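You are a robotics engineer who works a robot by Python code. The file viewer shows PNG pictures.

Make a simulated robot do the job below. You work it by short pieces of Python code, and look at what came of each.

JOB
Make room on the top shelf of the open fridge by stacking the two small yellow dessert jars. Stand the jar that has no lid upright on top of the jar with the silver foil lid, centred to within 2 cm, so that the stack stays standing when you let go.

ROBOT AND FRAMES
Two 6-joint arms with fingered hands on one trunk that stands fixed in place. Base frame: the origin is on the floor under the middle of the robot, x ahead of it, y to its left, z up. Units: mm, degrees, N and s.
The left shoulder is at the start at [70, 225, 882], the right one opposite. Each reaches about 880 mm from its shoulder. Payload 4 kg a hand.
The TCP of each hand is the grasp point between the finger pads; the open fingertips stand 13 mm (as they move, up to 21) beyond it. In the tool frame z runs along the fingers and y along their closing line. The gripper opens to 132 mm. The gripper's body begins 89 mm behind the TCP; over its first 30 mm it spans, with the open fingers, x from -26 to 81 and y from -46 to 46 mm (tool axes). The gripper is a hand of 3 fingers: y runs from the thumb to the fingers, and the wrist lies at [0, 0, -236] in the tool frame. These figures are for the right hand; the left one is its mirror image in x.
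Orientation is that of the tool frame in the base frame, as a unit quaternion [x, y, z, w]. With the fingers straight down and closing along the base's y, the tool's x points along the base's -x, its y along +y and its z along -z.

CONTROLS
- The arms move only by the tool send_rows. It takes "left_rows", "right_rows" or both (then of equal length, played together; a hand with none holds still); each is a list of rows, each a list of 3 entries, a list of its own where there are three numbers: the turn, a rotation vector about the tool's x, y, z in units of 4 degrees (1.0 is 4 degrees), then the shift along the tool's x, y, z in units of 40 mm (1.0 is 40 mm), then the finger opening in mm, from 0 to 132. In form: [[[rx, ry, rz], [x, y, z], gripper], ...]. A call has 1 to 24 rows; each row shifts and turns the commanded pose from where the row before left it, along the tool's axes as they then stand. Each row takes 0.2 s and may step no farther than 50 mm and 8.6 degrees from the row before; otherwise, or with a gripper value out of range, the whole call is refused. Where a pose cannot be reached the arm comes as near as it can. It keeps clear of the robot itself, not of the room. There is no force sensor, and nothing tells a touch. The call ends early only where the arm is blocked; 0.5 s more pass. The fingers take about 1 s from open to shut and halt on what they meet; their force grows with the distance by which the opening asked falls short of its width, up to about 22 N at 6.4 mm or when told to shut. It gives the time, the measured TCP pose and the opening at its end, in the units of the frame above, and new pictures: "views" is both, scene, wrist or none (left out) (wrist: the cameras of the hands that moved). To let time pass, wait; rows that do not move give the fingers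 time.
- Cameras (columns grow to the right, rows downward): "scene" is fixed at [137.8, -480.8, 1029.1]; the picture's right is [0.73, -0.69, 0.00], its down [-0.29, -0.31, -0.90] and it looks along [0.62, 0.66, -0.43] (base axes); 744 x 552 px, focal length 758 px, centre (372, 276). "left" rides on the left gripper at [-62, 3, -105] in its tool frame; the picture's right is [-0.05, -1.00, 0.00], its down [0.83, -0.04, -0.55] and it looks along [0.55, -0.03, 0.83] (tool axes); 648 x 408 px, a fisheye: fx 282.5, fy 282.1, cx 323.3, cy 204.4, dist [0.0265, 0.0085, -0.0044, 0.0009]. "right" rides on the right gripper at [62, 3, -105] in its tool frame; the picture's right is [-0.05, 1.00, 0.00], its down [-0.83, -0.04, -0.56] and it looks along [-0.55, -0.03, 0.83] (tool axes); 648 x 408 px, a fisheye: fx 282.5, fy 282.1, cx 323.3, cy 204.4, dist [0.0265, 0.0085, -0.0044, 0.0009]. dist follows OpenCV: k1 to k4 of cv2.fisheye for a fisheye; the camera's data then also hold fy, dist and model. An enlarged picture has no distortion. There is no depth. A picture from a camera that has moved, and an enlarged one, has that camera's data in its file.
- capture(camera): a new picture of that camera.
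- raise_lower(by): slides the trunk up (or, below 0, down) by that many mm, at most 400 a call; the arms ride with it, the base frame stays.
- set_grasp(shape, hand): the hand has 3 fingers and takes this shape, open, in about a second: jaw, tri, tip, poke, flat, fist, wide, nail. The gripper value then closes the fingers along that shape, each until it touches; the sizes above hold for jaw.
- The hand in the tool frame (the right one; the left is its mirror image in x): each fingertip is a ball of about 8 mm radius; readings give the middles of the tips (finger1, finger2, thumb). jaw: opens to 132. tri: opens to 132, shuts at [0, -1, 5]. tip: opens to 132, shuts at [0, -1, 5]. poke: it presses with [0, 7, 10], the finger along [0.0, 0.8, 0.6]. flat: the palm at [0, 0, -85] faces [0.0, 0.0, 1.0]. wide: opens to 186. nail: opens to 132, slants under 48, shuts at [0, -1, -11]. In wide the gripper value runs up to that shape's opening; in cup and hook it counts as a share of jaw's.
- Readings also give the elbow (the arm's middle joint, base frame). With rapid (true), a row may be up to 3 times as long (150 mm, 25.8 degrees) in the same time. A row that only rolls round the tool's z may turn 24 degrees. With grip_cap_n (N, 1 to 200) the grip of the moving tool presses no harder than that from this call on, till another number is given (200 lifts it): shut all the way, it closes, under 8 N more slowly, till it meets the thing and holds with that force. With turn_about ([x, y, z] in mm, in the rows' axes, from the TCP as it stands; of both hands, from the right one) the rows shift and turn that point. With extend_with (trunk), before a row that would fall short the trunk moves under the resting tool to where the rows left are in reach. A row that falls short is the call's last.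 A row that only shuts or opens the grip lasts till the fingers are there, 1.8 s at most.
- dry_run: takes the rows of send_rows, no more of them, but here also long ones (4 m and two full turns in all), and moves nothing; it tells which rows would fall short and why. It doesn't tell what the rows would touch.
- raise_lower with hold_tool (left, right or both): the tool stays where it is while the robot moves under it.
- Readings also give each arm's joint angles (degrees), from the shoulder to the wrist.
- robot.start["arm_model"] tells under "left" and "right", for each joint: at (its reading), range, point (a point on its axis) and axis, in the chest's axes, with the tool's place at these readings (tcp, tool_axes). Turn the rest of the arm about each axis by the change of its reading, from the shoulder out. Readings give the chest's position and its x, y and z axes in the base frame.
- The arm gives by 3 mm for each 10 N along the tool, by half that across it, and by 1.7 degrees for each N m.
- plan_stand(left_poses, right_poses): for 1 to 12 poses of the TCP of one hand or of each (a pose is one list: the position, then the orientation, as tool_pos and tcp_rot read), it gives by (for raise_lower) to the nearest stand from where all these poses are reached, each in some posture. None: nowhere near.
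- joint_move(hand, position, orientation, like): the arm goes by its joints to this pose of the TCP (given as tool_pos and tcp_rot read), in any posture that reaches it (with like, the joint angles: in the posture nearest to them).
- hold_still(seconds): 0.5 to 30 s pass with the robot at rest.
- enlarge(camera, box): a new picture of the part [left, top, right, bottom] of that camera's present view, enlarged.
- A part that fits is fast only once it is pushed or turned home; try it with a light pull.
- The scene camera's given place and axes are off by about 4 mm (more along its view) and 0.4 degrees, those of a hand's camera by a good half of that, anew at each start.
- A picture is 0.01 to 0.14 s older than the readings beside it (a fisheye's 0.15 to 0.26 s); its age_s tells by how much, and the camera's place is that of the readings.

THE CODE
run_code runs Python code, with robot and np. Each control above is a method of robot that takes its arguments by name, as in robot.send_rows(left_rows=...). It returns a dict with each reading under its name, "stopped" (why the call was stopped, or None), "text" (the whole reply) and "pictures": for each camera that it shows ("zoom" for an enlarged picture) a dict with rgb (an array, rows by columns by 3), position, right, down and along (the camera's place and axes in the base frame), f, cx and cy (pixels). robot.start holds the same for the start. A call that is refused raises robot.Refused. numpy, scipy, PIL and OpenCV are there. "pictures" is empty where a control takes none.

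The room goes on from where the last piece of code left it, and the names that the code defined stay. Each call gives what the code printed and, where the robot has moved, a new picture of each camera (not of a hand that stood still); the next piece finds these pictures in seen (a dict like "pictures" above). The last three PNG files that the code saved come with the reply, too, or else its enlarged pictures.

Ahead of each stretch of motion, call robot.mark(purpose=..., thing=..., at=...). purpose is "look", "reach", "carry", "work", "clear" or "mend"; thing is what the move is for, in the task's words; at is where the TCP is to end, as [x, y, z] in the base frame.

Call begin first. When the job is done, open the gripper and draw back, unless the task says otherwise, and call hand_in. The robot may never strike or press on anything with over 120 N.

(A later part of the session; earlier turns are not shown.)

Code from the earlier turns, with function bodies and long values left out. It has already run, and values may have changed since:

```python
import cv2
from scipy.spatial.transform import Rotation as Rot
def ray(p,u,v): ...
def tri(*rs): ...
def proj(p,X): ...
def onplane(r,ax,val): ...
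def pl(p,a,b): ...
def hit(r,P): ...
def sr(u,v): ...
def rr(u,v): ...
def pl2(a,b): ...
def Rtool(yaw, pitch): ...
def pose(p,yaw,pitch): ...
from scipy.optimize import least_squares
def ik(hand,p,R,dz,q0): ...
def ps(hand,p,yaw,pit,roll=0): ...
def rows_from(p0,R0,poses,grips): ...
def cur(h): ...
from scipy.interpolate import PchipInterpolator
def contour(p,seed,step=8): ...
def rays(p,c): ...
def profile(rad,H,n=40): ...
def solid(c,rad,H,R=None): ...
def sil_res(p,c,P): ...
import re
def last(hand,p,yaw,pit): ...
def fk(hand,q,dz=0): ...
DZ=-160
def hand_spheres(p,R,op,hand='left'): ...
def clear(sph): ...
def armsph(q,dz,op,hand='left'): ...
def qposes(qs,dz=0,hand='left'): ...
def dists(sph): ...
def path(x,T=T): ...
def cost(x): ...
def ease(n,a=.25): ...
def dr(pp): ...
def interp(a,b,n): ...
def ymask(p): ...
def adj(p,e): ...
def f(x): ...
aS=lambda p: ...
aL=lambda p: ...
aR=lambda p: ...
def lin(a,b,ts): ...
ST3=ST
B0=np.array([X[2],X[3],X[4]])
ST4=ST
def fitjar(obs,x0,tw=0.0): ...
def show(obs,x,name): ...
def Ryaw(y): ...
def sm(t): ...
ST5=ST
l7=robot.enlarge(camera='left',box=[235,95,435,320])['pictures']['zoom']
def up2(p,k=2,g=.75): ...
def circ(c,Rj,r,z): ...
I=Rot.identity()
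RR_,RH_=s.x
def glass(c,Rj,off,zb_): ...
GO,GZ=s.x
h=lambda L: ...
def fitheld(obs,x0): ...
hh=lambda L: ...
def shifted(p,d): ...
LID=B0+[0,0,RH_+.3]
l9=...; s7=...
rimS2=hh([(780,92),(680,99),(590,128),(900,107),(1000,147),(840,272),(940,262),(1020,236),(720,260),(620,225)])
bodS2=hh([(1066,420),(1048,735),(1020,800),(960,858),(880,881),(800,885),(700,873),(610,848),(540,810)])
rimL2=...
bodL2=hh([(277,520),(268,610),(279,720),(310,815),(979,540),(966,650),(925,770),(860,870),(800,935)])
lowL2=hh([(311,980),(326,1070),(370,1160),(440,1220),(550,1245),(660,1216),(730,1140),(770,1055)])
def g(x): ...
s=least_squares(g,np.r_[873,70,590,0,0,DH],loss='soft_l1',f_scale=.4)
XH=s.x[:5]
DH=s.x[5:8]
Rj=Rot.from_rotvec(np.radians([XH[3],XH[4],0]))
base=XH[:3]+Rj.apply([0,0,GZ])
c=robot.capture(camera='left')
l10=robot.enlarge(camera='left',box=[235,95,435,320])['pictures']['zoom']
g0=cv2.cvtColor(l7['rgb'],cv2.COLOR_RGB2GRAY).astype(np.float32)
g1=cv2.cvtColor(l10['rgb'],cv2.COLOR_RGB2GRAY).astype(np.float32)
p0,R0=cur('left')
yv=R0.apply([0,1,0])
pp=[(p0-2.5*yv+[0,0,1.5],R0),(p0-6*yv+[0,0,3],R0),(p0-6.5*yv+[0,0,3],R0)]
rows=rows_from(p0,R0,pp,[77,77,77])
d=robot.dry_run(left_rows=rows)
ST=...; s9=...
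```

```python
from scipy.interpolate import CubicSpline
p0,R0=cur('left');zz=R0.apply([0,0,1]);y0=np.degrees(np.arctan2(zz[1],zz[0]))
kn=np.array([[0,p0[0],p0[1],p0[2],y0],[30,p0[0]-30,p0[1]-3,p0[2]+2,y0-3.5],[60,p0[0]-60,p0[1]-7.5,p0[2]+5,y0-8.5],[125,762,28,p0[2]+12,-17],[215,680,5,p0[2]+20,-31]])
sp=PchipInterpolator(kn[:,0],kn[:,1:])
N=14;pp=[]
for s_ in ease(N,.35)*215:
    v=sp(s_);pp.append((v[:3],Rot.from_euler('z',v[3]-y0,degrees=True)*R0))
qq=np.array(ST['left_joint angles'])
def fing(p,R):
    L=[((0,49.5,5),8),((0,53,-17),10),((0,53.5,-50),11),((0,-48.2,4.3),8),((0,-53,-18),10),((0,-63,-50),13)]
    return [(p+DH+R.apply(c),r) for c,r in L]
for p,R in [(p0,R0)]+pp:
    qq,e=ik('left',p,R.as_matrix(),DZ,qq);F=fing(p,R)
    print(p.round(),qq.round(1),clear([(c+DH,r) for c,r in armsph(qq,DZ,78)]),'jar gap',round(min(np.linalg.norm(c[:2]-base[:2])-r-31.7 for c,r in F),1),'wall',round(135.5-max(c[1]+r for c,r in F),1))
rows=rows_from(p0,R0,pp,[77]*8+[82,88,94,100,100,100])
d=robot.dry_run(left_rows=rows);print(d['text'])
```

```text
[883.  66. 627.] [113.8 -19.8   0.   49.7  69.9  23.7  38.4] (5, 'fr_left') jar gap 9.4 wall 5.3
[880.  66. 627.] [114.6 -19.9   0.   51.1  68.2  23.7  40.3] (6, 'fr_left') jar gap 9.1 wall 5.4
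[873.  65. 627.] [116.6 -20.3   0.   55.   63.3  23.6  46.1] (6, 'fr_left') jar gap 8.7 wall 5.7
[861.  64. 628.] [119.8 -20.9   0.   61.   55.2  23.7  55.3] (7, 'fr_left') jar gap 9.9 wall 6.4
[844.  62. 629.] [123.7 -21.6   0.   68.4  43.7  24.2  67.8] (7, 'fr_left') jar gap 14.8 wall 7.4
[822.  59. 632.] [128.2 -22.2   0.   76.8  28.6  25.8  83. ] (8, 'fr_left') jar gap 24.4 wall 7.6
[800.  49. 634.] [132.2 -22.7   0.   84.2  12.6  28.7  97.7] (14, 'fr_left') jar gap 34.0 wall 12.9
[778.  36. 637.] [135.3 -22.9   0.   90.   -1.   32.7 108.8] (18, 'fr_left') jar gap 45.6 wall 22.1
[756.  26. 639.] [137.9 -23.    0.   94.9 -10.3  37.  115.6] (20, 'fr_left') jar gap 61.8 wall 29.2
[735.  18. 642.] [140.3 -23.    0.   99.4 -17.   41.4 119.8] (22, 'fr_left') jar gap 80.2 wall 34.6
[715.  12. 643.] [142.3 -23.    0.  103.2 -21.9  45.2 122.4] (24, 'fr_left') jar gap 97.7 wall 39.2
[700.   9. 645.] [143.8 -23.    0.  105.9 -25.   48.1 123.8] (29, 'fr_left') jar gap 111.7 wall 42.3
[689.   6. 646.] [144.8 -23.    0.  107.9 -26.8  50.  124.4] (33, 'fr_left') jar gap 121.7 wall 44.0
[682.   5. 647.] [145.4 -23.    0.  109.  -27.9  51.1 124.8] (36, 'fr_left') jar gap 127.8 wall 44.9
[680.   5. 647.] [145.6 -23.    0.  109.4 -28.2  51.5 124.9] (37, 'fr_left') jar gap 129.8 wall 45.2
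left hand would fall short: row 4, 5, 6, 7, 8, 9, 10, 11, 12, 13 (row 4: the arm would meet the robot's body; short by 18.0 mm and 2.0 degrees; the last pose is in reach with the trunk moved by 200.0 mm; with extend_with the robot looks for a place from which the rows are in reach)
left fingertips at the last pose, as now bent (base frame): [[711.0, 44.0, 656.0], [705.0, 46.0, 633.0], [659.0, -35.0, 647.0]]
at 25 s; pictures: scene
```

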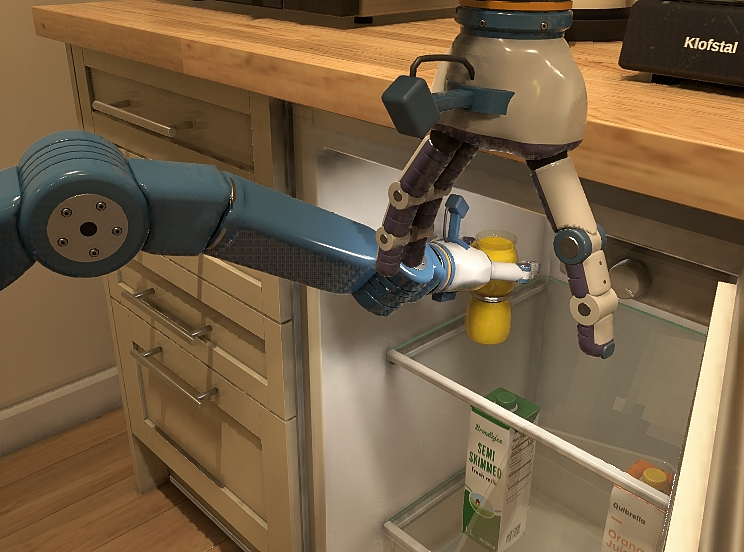

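```python
def mk(x,y,z,yaw): return np.array([x,y,z]),Rot.from_euler('z',yaw-y0,degrees=True)*R0
def metrics(p,R,q):
    q,e=ik('left',p,R.as_matrix(),DZ,q);F=fing(p,R)
    sph=[(c+DH,r) for c,r in armsph(q,DZ,78)]
    return q,min(np.linalg.norm(c[:2]-base[:2])-r-31.7 for c,r in F),135.5-max(c[1]+r for c,r in F),dists(sph[12:]).min()
kn=np.array([[0,p0[0],p0[1],p0[2],y0],[22,p0[0]-22,p0[1]-2.5,p0[2],y0-4.2],[45,p0[0]-45,p0[1]-7.5,p0[2]-1,y0-10.5],[75,p0[0]-73,p0[1]-21,p0[2]-3,y0-20],[125,767,17,p0[2]-7,-27.5],[200,700,-14,p0[2]-14,-44]])
sp=PchipInterpolator(kn[:,0],kn[:,1:])
N=15;pp=[mk(*sp(s_)) for s_ in ease(N,.35)*200]
qq=np.array(ST['left_joint angles'])
for p,R in [(p0,R0)]+pp:
    qq,a,b,c=metrics(p,R,qq);print(p.round(),qq.round(1),'jar',round(a,1),'wall',round(b,1),'arm',round(c,1))
rows=rows_from(p0,R0,pp,[77]*9+[82,88,94,100,100,100])
print(max(np.linalg.norm(r[0])*4 for r in rows))
d=robot.dry_run(left_rows=rows);print(d['text'])
```

```text
[883.  66. 627.] [113.8 -19.8   0.   49.7  69.9  23.7  38.4] jar 9.4 wall 5.3 arm 28.8
[881.  66. 627.] [114.5 -19.9   0.   50.9  68.2  23.6  40.3] jar 9.1 wall 5.3 arm 28.3
[875.  66. 627.] [116.2 -20.    0.   54.4  62.9  23.2  46.1] jar 8.7 wall 5.4 arm 26.9
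[865.  64. 627.] [119.  -20.2   0.   59.8  53.5  22.9  55.9] jar 8.7 wall 5.9 arm 24.4
[851.  62. 626.] [122.3 -20.3   0.   66.6  39.   23.2  70.1] jar 10.1 wall 5.9 arm 19.8
[834.  58. 625.] [125.7 -19.8   0.   73.8  20.2  25.   87.3] jar 13.1 wall 6.3 arm 11.3
[815.  48. 624.] [128.4 -19.1   0.   80.1   2.1  28.8 102. ] jar 16.8 wall 11.0 arm 1.0
[797.  37. 623.] [130.2 -18.2   0.   84.6 -10.9  33.2 111.1] jar 23.8 wall 18.3 arm -2.2
[780.  25. 621.] [131.4 -17.4   0.   87.7 -20.8  37.5 116.9] jar 34.3 wall 27.7 arm -0.4
[762.  14. 619.] [132.3 -16.7   0.   90.4 -28.2  41.6 120.4] jar 48.6 wall 36.5 arm 3.3
[744.   5. 617.] [133.1 -16.    0.   92.8 -34.2  45.5 122.5] jar 65.2 wall 44.7 arm 5.8
[728.  -3. 616.] [133.7 -15.6   0.   94.8 -38.4  48.6 123.6] jar 80.2 wall 51.6 arm 10.2
[716.  -8. 614.] [134.2 -15.4   0.   96.2 -41.3  51.  124.1] jar 92.4 wall 56.7 arm 14.7
[707. -11. 613.] [134.5 -15.3   0.   97.3 -43.   52.5 124.2] jar 101.2 wall 60.2 arm 18.5
[702. -13. 613.] [134.7 -15.2   0.   97.9 -43.9  53.4 124.3] jar 106.5 wall 62.1 arm 20.9
[700. -14. 613.] [134.8 -15.2   0.   98.2 -44.2  53.7 124.3] jar 108.3 wall 62.8 arm 21.5
6.576706619094851
left hand would fall short: row 5, 6, 7, 8, 9, 10, 11, 12, 13, 14 (row 5: the arm would meet the robot's body; short by 19.0 mm and 5.0 degrees; another posture of the arm reaches the last pose; with extend_with the robot looks for a place from which the rows are in reach)
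left fingertips at the last pose, as now bent (base frame): [[738.0, 17.0, 622.0], [733.0, 20.0, 599.0], [670.0, -49.0, 613.0]]
at 29 s; pictures: scene
```

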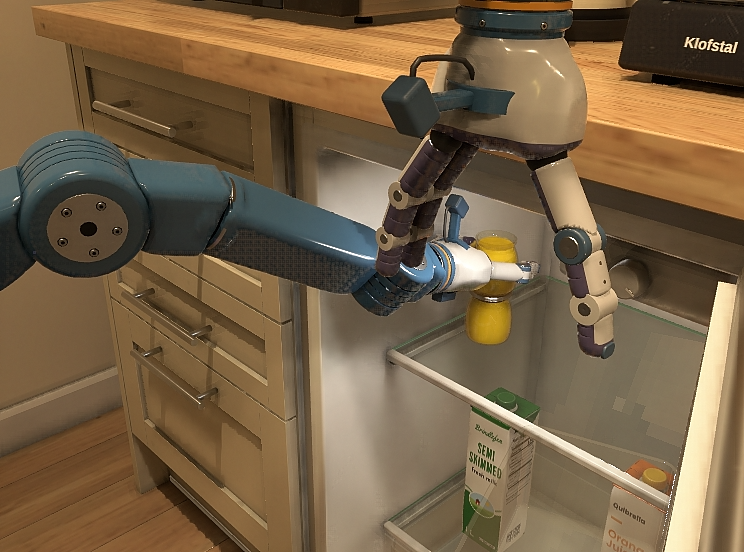

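```python
qc=np.array(ST['left_joint angles'])
Pc,Qc,_=fk('left',qc,DZ);offp=cur('left')[0]-Pc
def qp2(qs): return [(p+offp,R) for p,R in qposes(qs,DZ)]
for j1,el in ((118,58),(121,64),(124,70),(127,76),(130,84),(135,95),(124,90),(130,70)):
    qs_=[np.array([115,-14,0,52,60,26,45.]),np.array([j1,-12,0,el,30,30,75.])]+[np.array([j1,a,0,el,30,30,75.]) for a in np.arange(-14,-23,-.5)]
    t=dr(qp2(qs_));m=re.search(r'row (\d+):',t)
    print(j1,el,(qs_[int(m.group(1))-1][1],t[t.find('(row'):][:90]) if m else t)
```

```text
118 58 (np.float64(-22.0), "(row 19: the arm would meet the robot's body; short by 8.0 mm and 1.0 degrees; the last po")
121 64 (np.float64(-21.5), "(row 18: the arm would meet the robot's body; short by 8.0 mm and 1.0 degrees; the last po")
124 70 (np.float64(-21.0), "(row 17: the arm would meet the robot's body; short by 6.0 mm and 1.0 degrees; the last po")
127 76 (np.float64(-20.5), "(row 16: the arm would meet the robot's body; short by 6.0 mm and 1.0 degrees; the last po")
130 84 (np.float64(-19.5), "(row 14: the arm would meet the robot's body; short by 4.0 mm and 0.0 degrees; the last po")
135 95 (np.float64(-18.5), "(row 12: the arm would meet the robot's body; short by 3.0 mm and 0.0 degrees; the last po")
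124 90 (np.float64(-21.0), "(row 17: the arm would meet the robot's body; short by 5.0 mm and 1.0 degrees; the last po")
130 70 (np.float64(-19.5), "(row 14: the arm would meet the robot's body; short by 4.0 mm and 0.0 degrees; the last po")
at 34 s; pictures: scene
```

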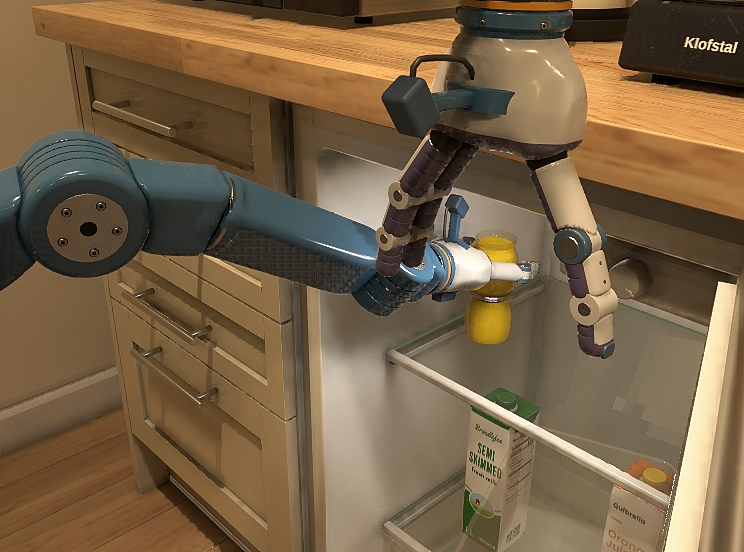

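```python
def mk(x,y,z,yaw,dp): return np.array([x,y,z]),Rot.from_euler('z',yaw-y0,degrees=True)*Rot.from_rotvec(np.radians(dp)*np.array([-np.sin(np.radians(y0)),np.cos(np.radians(y0)),0]))*R0
kn=np.array([[0,p0[0],p0[1],p0[2],y0,0],[22,p0[0]-22,p0[1]-2.5,p0[2]-1,y0-4.2,-2.5],[45,p0[0]-45,p0[1]-7.5,p0[2]-4,y0-10.3,-5.5],[75,p0[0]-72,p0[1]-23,p0[2]-9,y0-18.5,-7.5],[125,770,8,p0[2]-20,-26.5,-8],[210,692,-22,p0[2]-36,-43,-8]])
sp=PchipInterpolator(kn[:,0],kn[:,1:])
N=15;pp=[mk(*sp(s_)) for s_ in ease(N,.35)*210]
qq=np.array(ST['left_joint angles'])
for p,R in [(p0,R0)]+pp:
    qq,a,b,c=metrics(p,R,qq);print(p.round(),qq.round(1),'jar',round(a,1),'wall',round(b,1),'arm',round(c,1),'limit',round(np.interp(qq[0]+1,[118,124,127,130,135],[-21.5,-20.5,-20,-19,-18]),1))
rows=rows_from(p0,R0,pp,[77]*8+[80,85,90,95,100,100,100])
print(max(np.linalg.norm(r[0])*4 for r in rows))
d=robot.dry_run(left_rows=rows);print(d['text'])
```

```text
[883.  66. 627.] [113.8 -19.8   0.   49.7  69.9  23.7  38.4] jar 9.4 wall 5.3 arm 28.8 limit -21.5
[881.  66. 627.] [114.4 -19.9   0.   51.1  67.4  23.8  41.1] jar 9.1 wall 5.3 arm 28.3 limit -21.5
[875.  66. 627.] [116.1 -20.1   0.   55.   60.   24.2  48.9] jar 8.7 wall 5.4 arm 26.8 limit -21.5
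[864.  64. 626.] [118.6 -20.4   0.   60.8  48.2  25.6  61.1] jar 8.7 wall 6.0 arm 24.2 limit -21.2
[850.  62. 625.] [121.2 -20.4   0.   68.1  32.9  29.2  76.1] jar 10.3 wall 5.8 arm 20.0 limit -20.8
[832.  57. 622.] [123.4 -20.1   0.   75.4  18.2  34.9  89.3] jar 13.3 wall 7.1 arm 11.0 limit -20.4
[813.  45. 618.] [125.  -19.9   0.   81.2   6.7  40.6  98.4] jar 17.1 wall 14.6 arm 6.6 limit -20.2
[795.  30. 614.] [125.9 -19.3   0.   85.1  -3.8  45.  105.1] jar 24.0 wall 25.6 arm 6.8 limit -20.0
[778.  13. 609.] [126.2 -18.5   0.   87.6 -13.1  49.2 109.9] jar 36.1 wall 38.6 arm 9.4 limit -19.9
[759.   2. 604.] [126.7 -17.9   0.   90.2 -19.7  53.1 112.7] jar 53.1 wall 47.9 arm 13.5 limit -19.8
[740.  -7. 600.] [127.2 -17.4   0.   92.7 -25.1  56.9 114.4] jar 71.7 wall 56.2 arm 17.1 limit -19.6
[723. -14. 596.] [127.6 -17.1   0.   94.9 -28.9  59.9 115.1] jar 88.4 wall 62.5 arm 22.3 limit -19.5
[710. -18. 594.] [128.  -16.9   0.   96.8 -31.3  62.2 115.3] jar 101.6 wall 66.5 arm 27.7 limit -19.3
[700. -21. 592.] [128.3 -16.9   0.   98.2 -32.7  63.8 115.3] jar 111.1 wall 68.7 arm 32.1 limit -19.2
[694. -22. 591.] [128.5 -16.9   0.   99.1 -33.4  64.8 115.2] jar 116.8 wall 69.7 arm 35.1 limit -19.2
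[692. -22. 591.] [128.6 -16.9   0.   99.4 -33.6  65.1 115.1] jar 118.7 wall 70.0 arm 36.1 limit -19.1
6.663879684236216
left hand would fall short: row 5, 6, 7, 8, 9, 10, 11, 12, 13, 14 (row 5: the arm would meet the robot's body; short by 17.0 mm and 5.0 degrees; another posture of the arm reaches the last pose; with extend_with the robot looks for a place from which the rows are in reach)
left fingertips at the last pose, as now bent (base frame): [[729.0, 10.0, 601.0], [726.0, 11.0, 577.0], [662.0, -57.0, 592.0]]
at 38 s; pictures: scene
```

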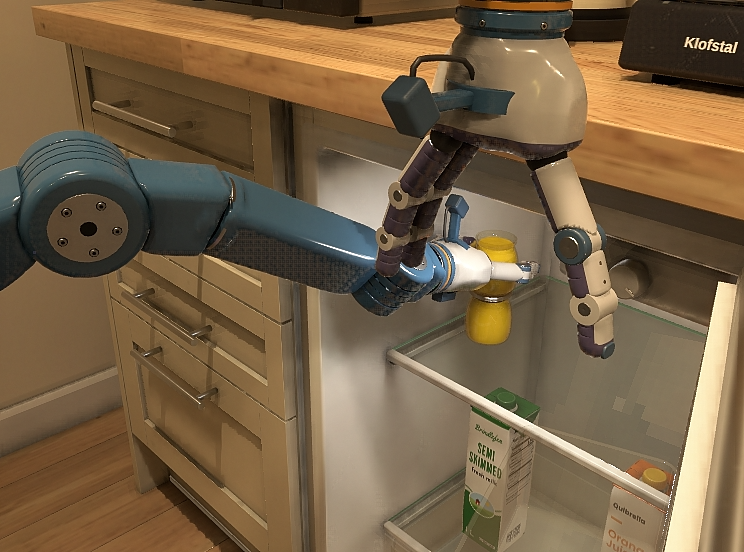

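```python
kn=np.array([[0,p0[0],p0[1],p0[2],y0,0],[22,p0[0]-22,p0[1]-2.8,p0[2]-3,y0-5.0,-5],[45,p0[0]-44,p0[1]-8.5,p0[2]-10,y0-11.6,-10],[75,p0[0]-69,p0[1]-25,p0[2]-20,y0-19.8,-12],[125,772,4,p0[2]-33,-27.5,-12],[210,692,-22,p0[2]-45,-43,-12]])
sp=PchipInterpolator(kn[:,0],kn[:,1:])
N=16;pp=[mk(*sp(s_)) for s_ in ease(N,.4)*210]
qq=np.array(ST['left_joint angles'])
for p,R in [(p0,R0)]+pp:
    _,a,b,c=metrics(p,R,qq);qq,e=ik('left',p-offp,R.as_matrix(),DZ,qq)
    print(p.round(),qq.round(1),'jar',round(a,1),'wall',round(b,1),'arm',round(c,1),'limit',round(np.interp(qq[0],[118,124,127,130,135],[-21.5,-20.5,-20,-19,-18]),1))
rows=rows_from(p0,R0,pp,[77]*9+[80,85,90,95,100,100,100])
print(max(np.linalg.norm(r[0])*4 for r in rows))
d=robot.dry_run(left_rows=rows);print(d['text'])
```

```text
[883.  66. 627.] [114.8 -20.    0.   51.4  68.5  23.8  40.3] jar 9.4 wall 5.3 arm 28.8 limit -21.5
[881.  66. 627.] [115.3 -20.    0.   52.7  65.6  24.   43.3] jar 9.2 wall 5.3 arm 28.3 limit -21.5
[876.  66. 626.] [116.5 -20.2   0.   56.2  57.5  25.   51.7] jar 8.7 wall 5.4 arm 26.7 limit -21.5
[867.  65. 625.] [118.2 -20.4   0.   61.3  45.7  27.5  63.5] jar 8.3 wall 5.8 arm 24.2 limit -21.5
[856.  63. 622.] [119.7 -20.3   0.   67.3  32.5  32.3  76.3] jar 8.7 wall 5.6 arm 20.2 limit -21.2
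[841.  59. 617.] [120.4 -19.8   0.   73.3  19.7  39.5  87.3] jar 9.8 wall 5.8 arm 12.2 limit -21.1
[825.  50. 611.] [121.  -19.2   0.   78.1  10.   45.3  94.7] jar 10.8 wall 10.6 arm 4.6 limit -21.0
[807.  36. 604.] [121.6 -18.7   0.   82.2   0.8  49.9 100.7] jar 15.2 wall 20.8 arm 3.1 limit -20.9
[789.  17. 598.] [122.  -18.2   0.   85.   -8.3  53.6 105.7] jar 25.8 wall 35.4 arm 5.8 limit -20.8
[770.   3. 593.] [122.4 -17.6   0.   87.5 -15.6  57.4 108.9] jar 42.9 wall 47.2 arm 10.1 limit -20.8
[751.  -6. 589.] [123.  -17.1   0.   90.3 -21.1  61.  110.8] jar 62.0 wall 55.4 arm 15.5 limit -20.7
[733. -13. 586.] [123.5 -16.8   0.   92.6 -25.1  64.  111.7] jar 79.1 wall 61.8 arm 19.6 limit -20.6
[719. -18. 584.] [124.  -16.6   0.   94.7 -27.8  66.5 112.1] jar 93.4 wall 66.0 arm 24.4 limit -20.5
[707. -20. 583.] [124.5 -16.5   0.   96.5 -29.6  68.3 112.2] jar 104.5 wall 68.4 arm 29.1 limit -20.4
[699. -22. 582.] [124.9 -16.4   0.   97.8 -30.6  69.6 112.1] jar 112.4 wall 69.5 arm 32.9 limit -20.4
[694. -22. 582.] [125.1 -16.4   0.   98.7 -31.2  70.4 112. ] jar 117.1 wall 69.8 arm 35.4 limit -20.3
[692. -22. 582.] [125.2 -16.4   0.   99.  -31.4  70.7 111.9] jar 118.7 wall 69.9 arm 36.2 limit -20.3
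6.840494855161553
every row is in reach
left fingertips at the last pose, as now bent (base frame): [[728.0, 10.0, 592.0], [727.0, 11.0, 568.0], [662.0, -57.0, 583.0]]
at 42 s; pictures: scene
```

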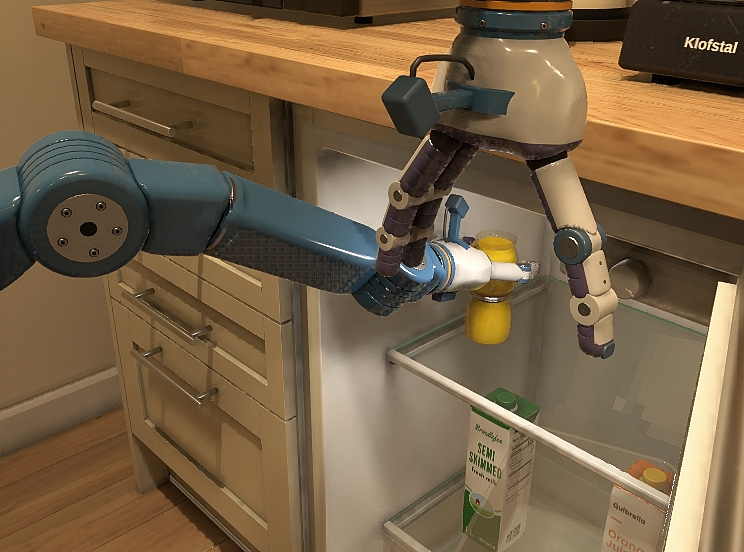

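```python
N=22
v=np.r_[np.linspace(2,9,8),np.linspace(10,16,6),[16,16,15,13,10,7,4,2]];ss=np.cumsum(v)/v.sum()*210
pp=[mk(*sp(s_)) for s_ in ss]
rows=rows_from(p0,R0,pp,[77 if s_<115 else min(100,77+(s_-110)*.3) for s_ in ss])
d=robot.dry_run(left_rows=rows);print(d['text'])
if d['text'].startswith('every row'):
    robot.mark(purpose='clear',thing='the stacked dessert jars',at=[float(v) for v in pp[-1][0]])
    ST=robot.send_rows(left_rows=rows);print(ST['text'])
    s10=robot.enlarge(camera='scene',box=[440,222,545,352])['pictures']['zoom']
```

```text
every row is in reach
left fingertips at the last pose, as now bent (base frame): [[728.0, 10.0, 592.0], [727.0, 11.0, 568.0], [662.0, -57.0, 583.0]]
t: 50.9
left_tool_pos: [692.9, -19.1, 582.0]
left_tcp_rot: [0.255, 0.679, -0.262, 0.637]
left_opening: 98.0
left_shape: jaw
left_fingertips: [[-11.7, 56.6, 5.2], [10.9, 57.2, 4.6], [-0.6, -59.7, 4.2]]
left_joint angles: [124.9, -16.1, 0.0, 98.9, -31.6, 70.9, 111.7]
left_elbow: [340.8, 138.9, 875.1]
right_tool_pos: [478.1, -223.8, 824.7]
right_tcp_rot: [-0.001, 1.0, 0.0, -0.012]
right_opening: 131.8
right_shape: jaw
right_fingertips: [[13.2, 74.4, 5.4], [-12.5, 73.6, 4.8], [0.4, -75.2, 4.3]]
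right_joint angles: [171.8, -0.3, 0.0, 81.4, 0.3, -90.8, -90.0]
right_elbow: [145.2, -225.1, 1038.5]
left joints allow a turn about the tool's z of: [280.0, -60.0]
trunk travel left (down, up): [-255.0, 585.0]
chest position: [13.4, -0.2, 722.9]
chest axes: [[0.9998, 0.0, -0.0191], [0.0, 1.0, 0.0], [0.0191, 0.0, 0.9998]]
at 51 s; pictures: scene, left, 194_zoom.png
```

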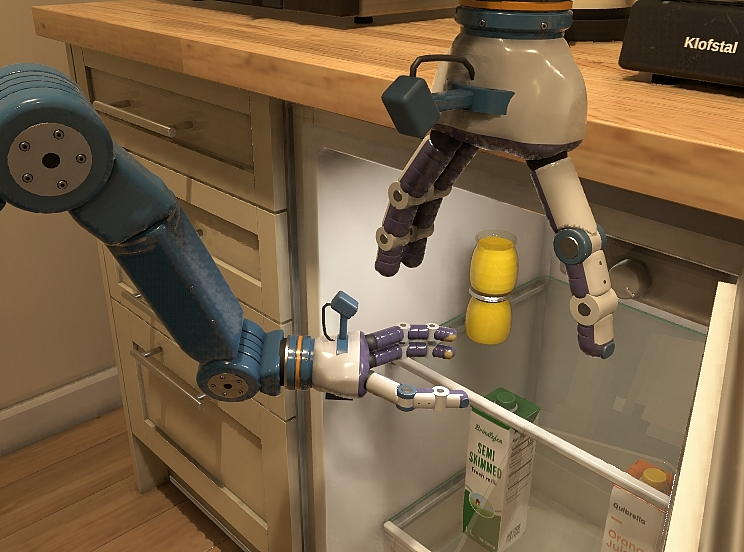

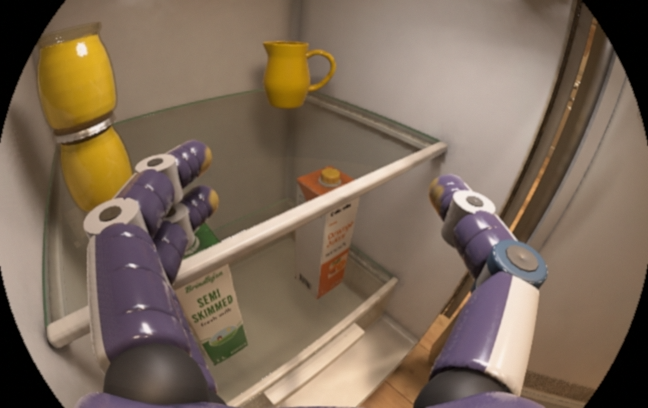

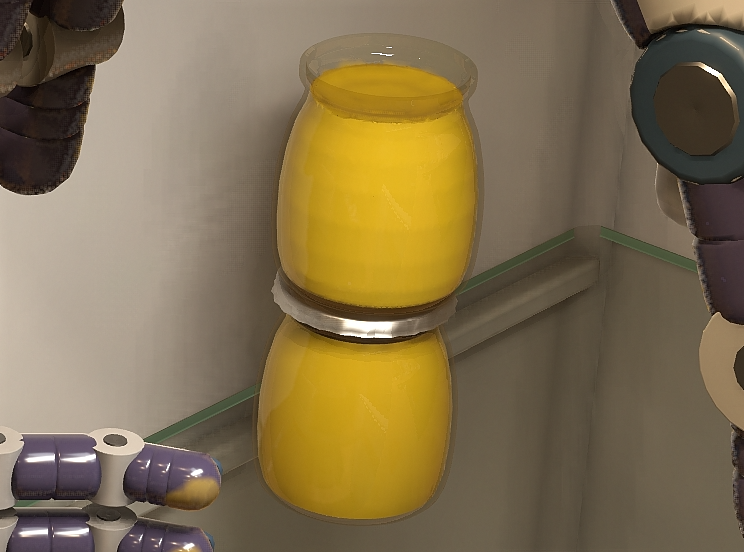

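```python
l12=robot.enlarge(camera='left',box=[35,20,145,215])['pictures']['zoom']
s11=robot.enlarge(camera='scene',box=[440,222,545,352])['pictures']['zoom']
s12=robot.enlarge(camera='scene',box=[430,280,700,480])['pictures']['zoom']
rimS3=np.array([(375,33),(330,40),(420,38),(462,53),(392,96),(350,90),(440,92),(315,77)],float)
bodS3=np.array([(285,150),(277,200),(276,250),(482,160),(482,210),(474,262),(455,295)],float)
x,e=fitheld([(aS(s11),rimS3,bodS3)],np.r_[874,70,593.5,0,0.]);print('scene only',x.round(1),round(e,2))
def g(x):
    c=np.array([x[0],x[1],593.5]);Rj=Rot.from_rotvec(np.radians([x[2],x[3],0]))
    return np.r_[sil_res(aS(s11),rimS3,circ(c,Rj,RR_,RH_)),sil_res(aS(s11),bodS3,glass(c,Rj,GO,GZ))]
s=least_squares(g,[874,70,0,0.]);print('on lid: offset',(s.x[:2]-B0[:2]).round(1),'tilt',s.x[2:].round(1),np.sqrt(np.mean(s.fun**2)).round(2))
print('change since release',np.abs(s11['rgb'][25:130,320:480].astype(float)-s9['rgb'][25:130,320:480]).mean().round(1))
```

```text
scene only [881.4  74.7 589.6  -0.9  -0.2] 0.23
on lid: offset [ 0.5 -2.2] tilt [-0.8 -0.1] 0.38
change since release 2.8
at 55 s; pictures: 196_zoom.png, 197_zoom.png, 198_zoom.png
```

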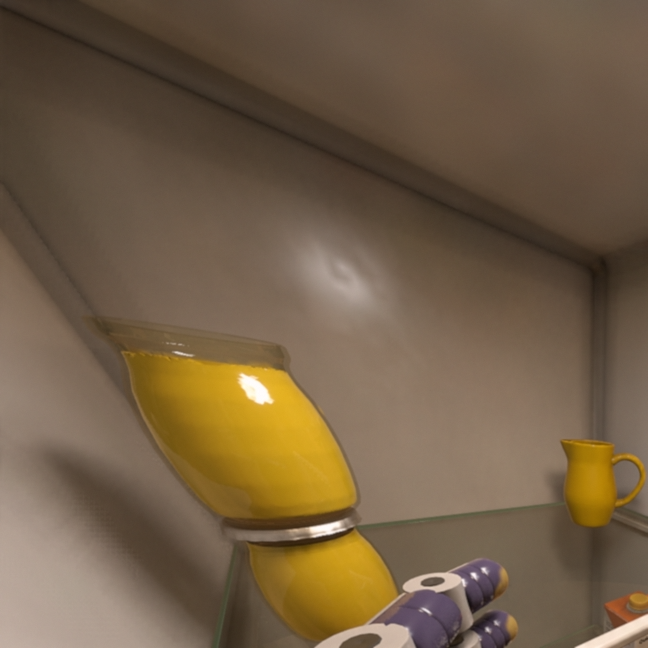

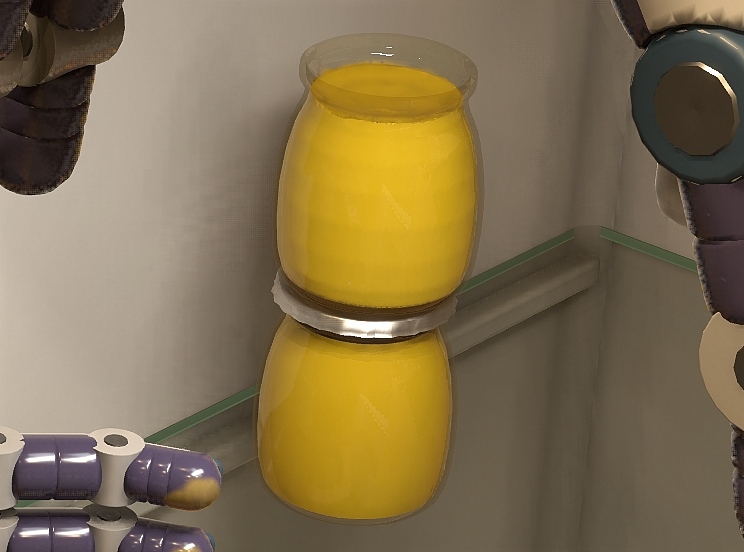

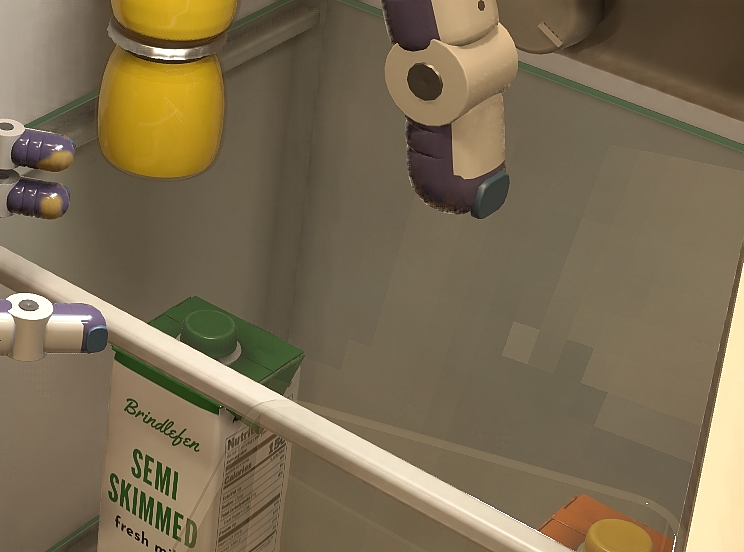

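Request:
hand_in()

```text
Handed in.
```

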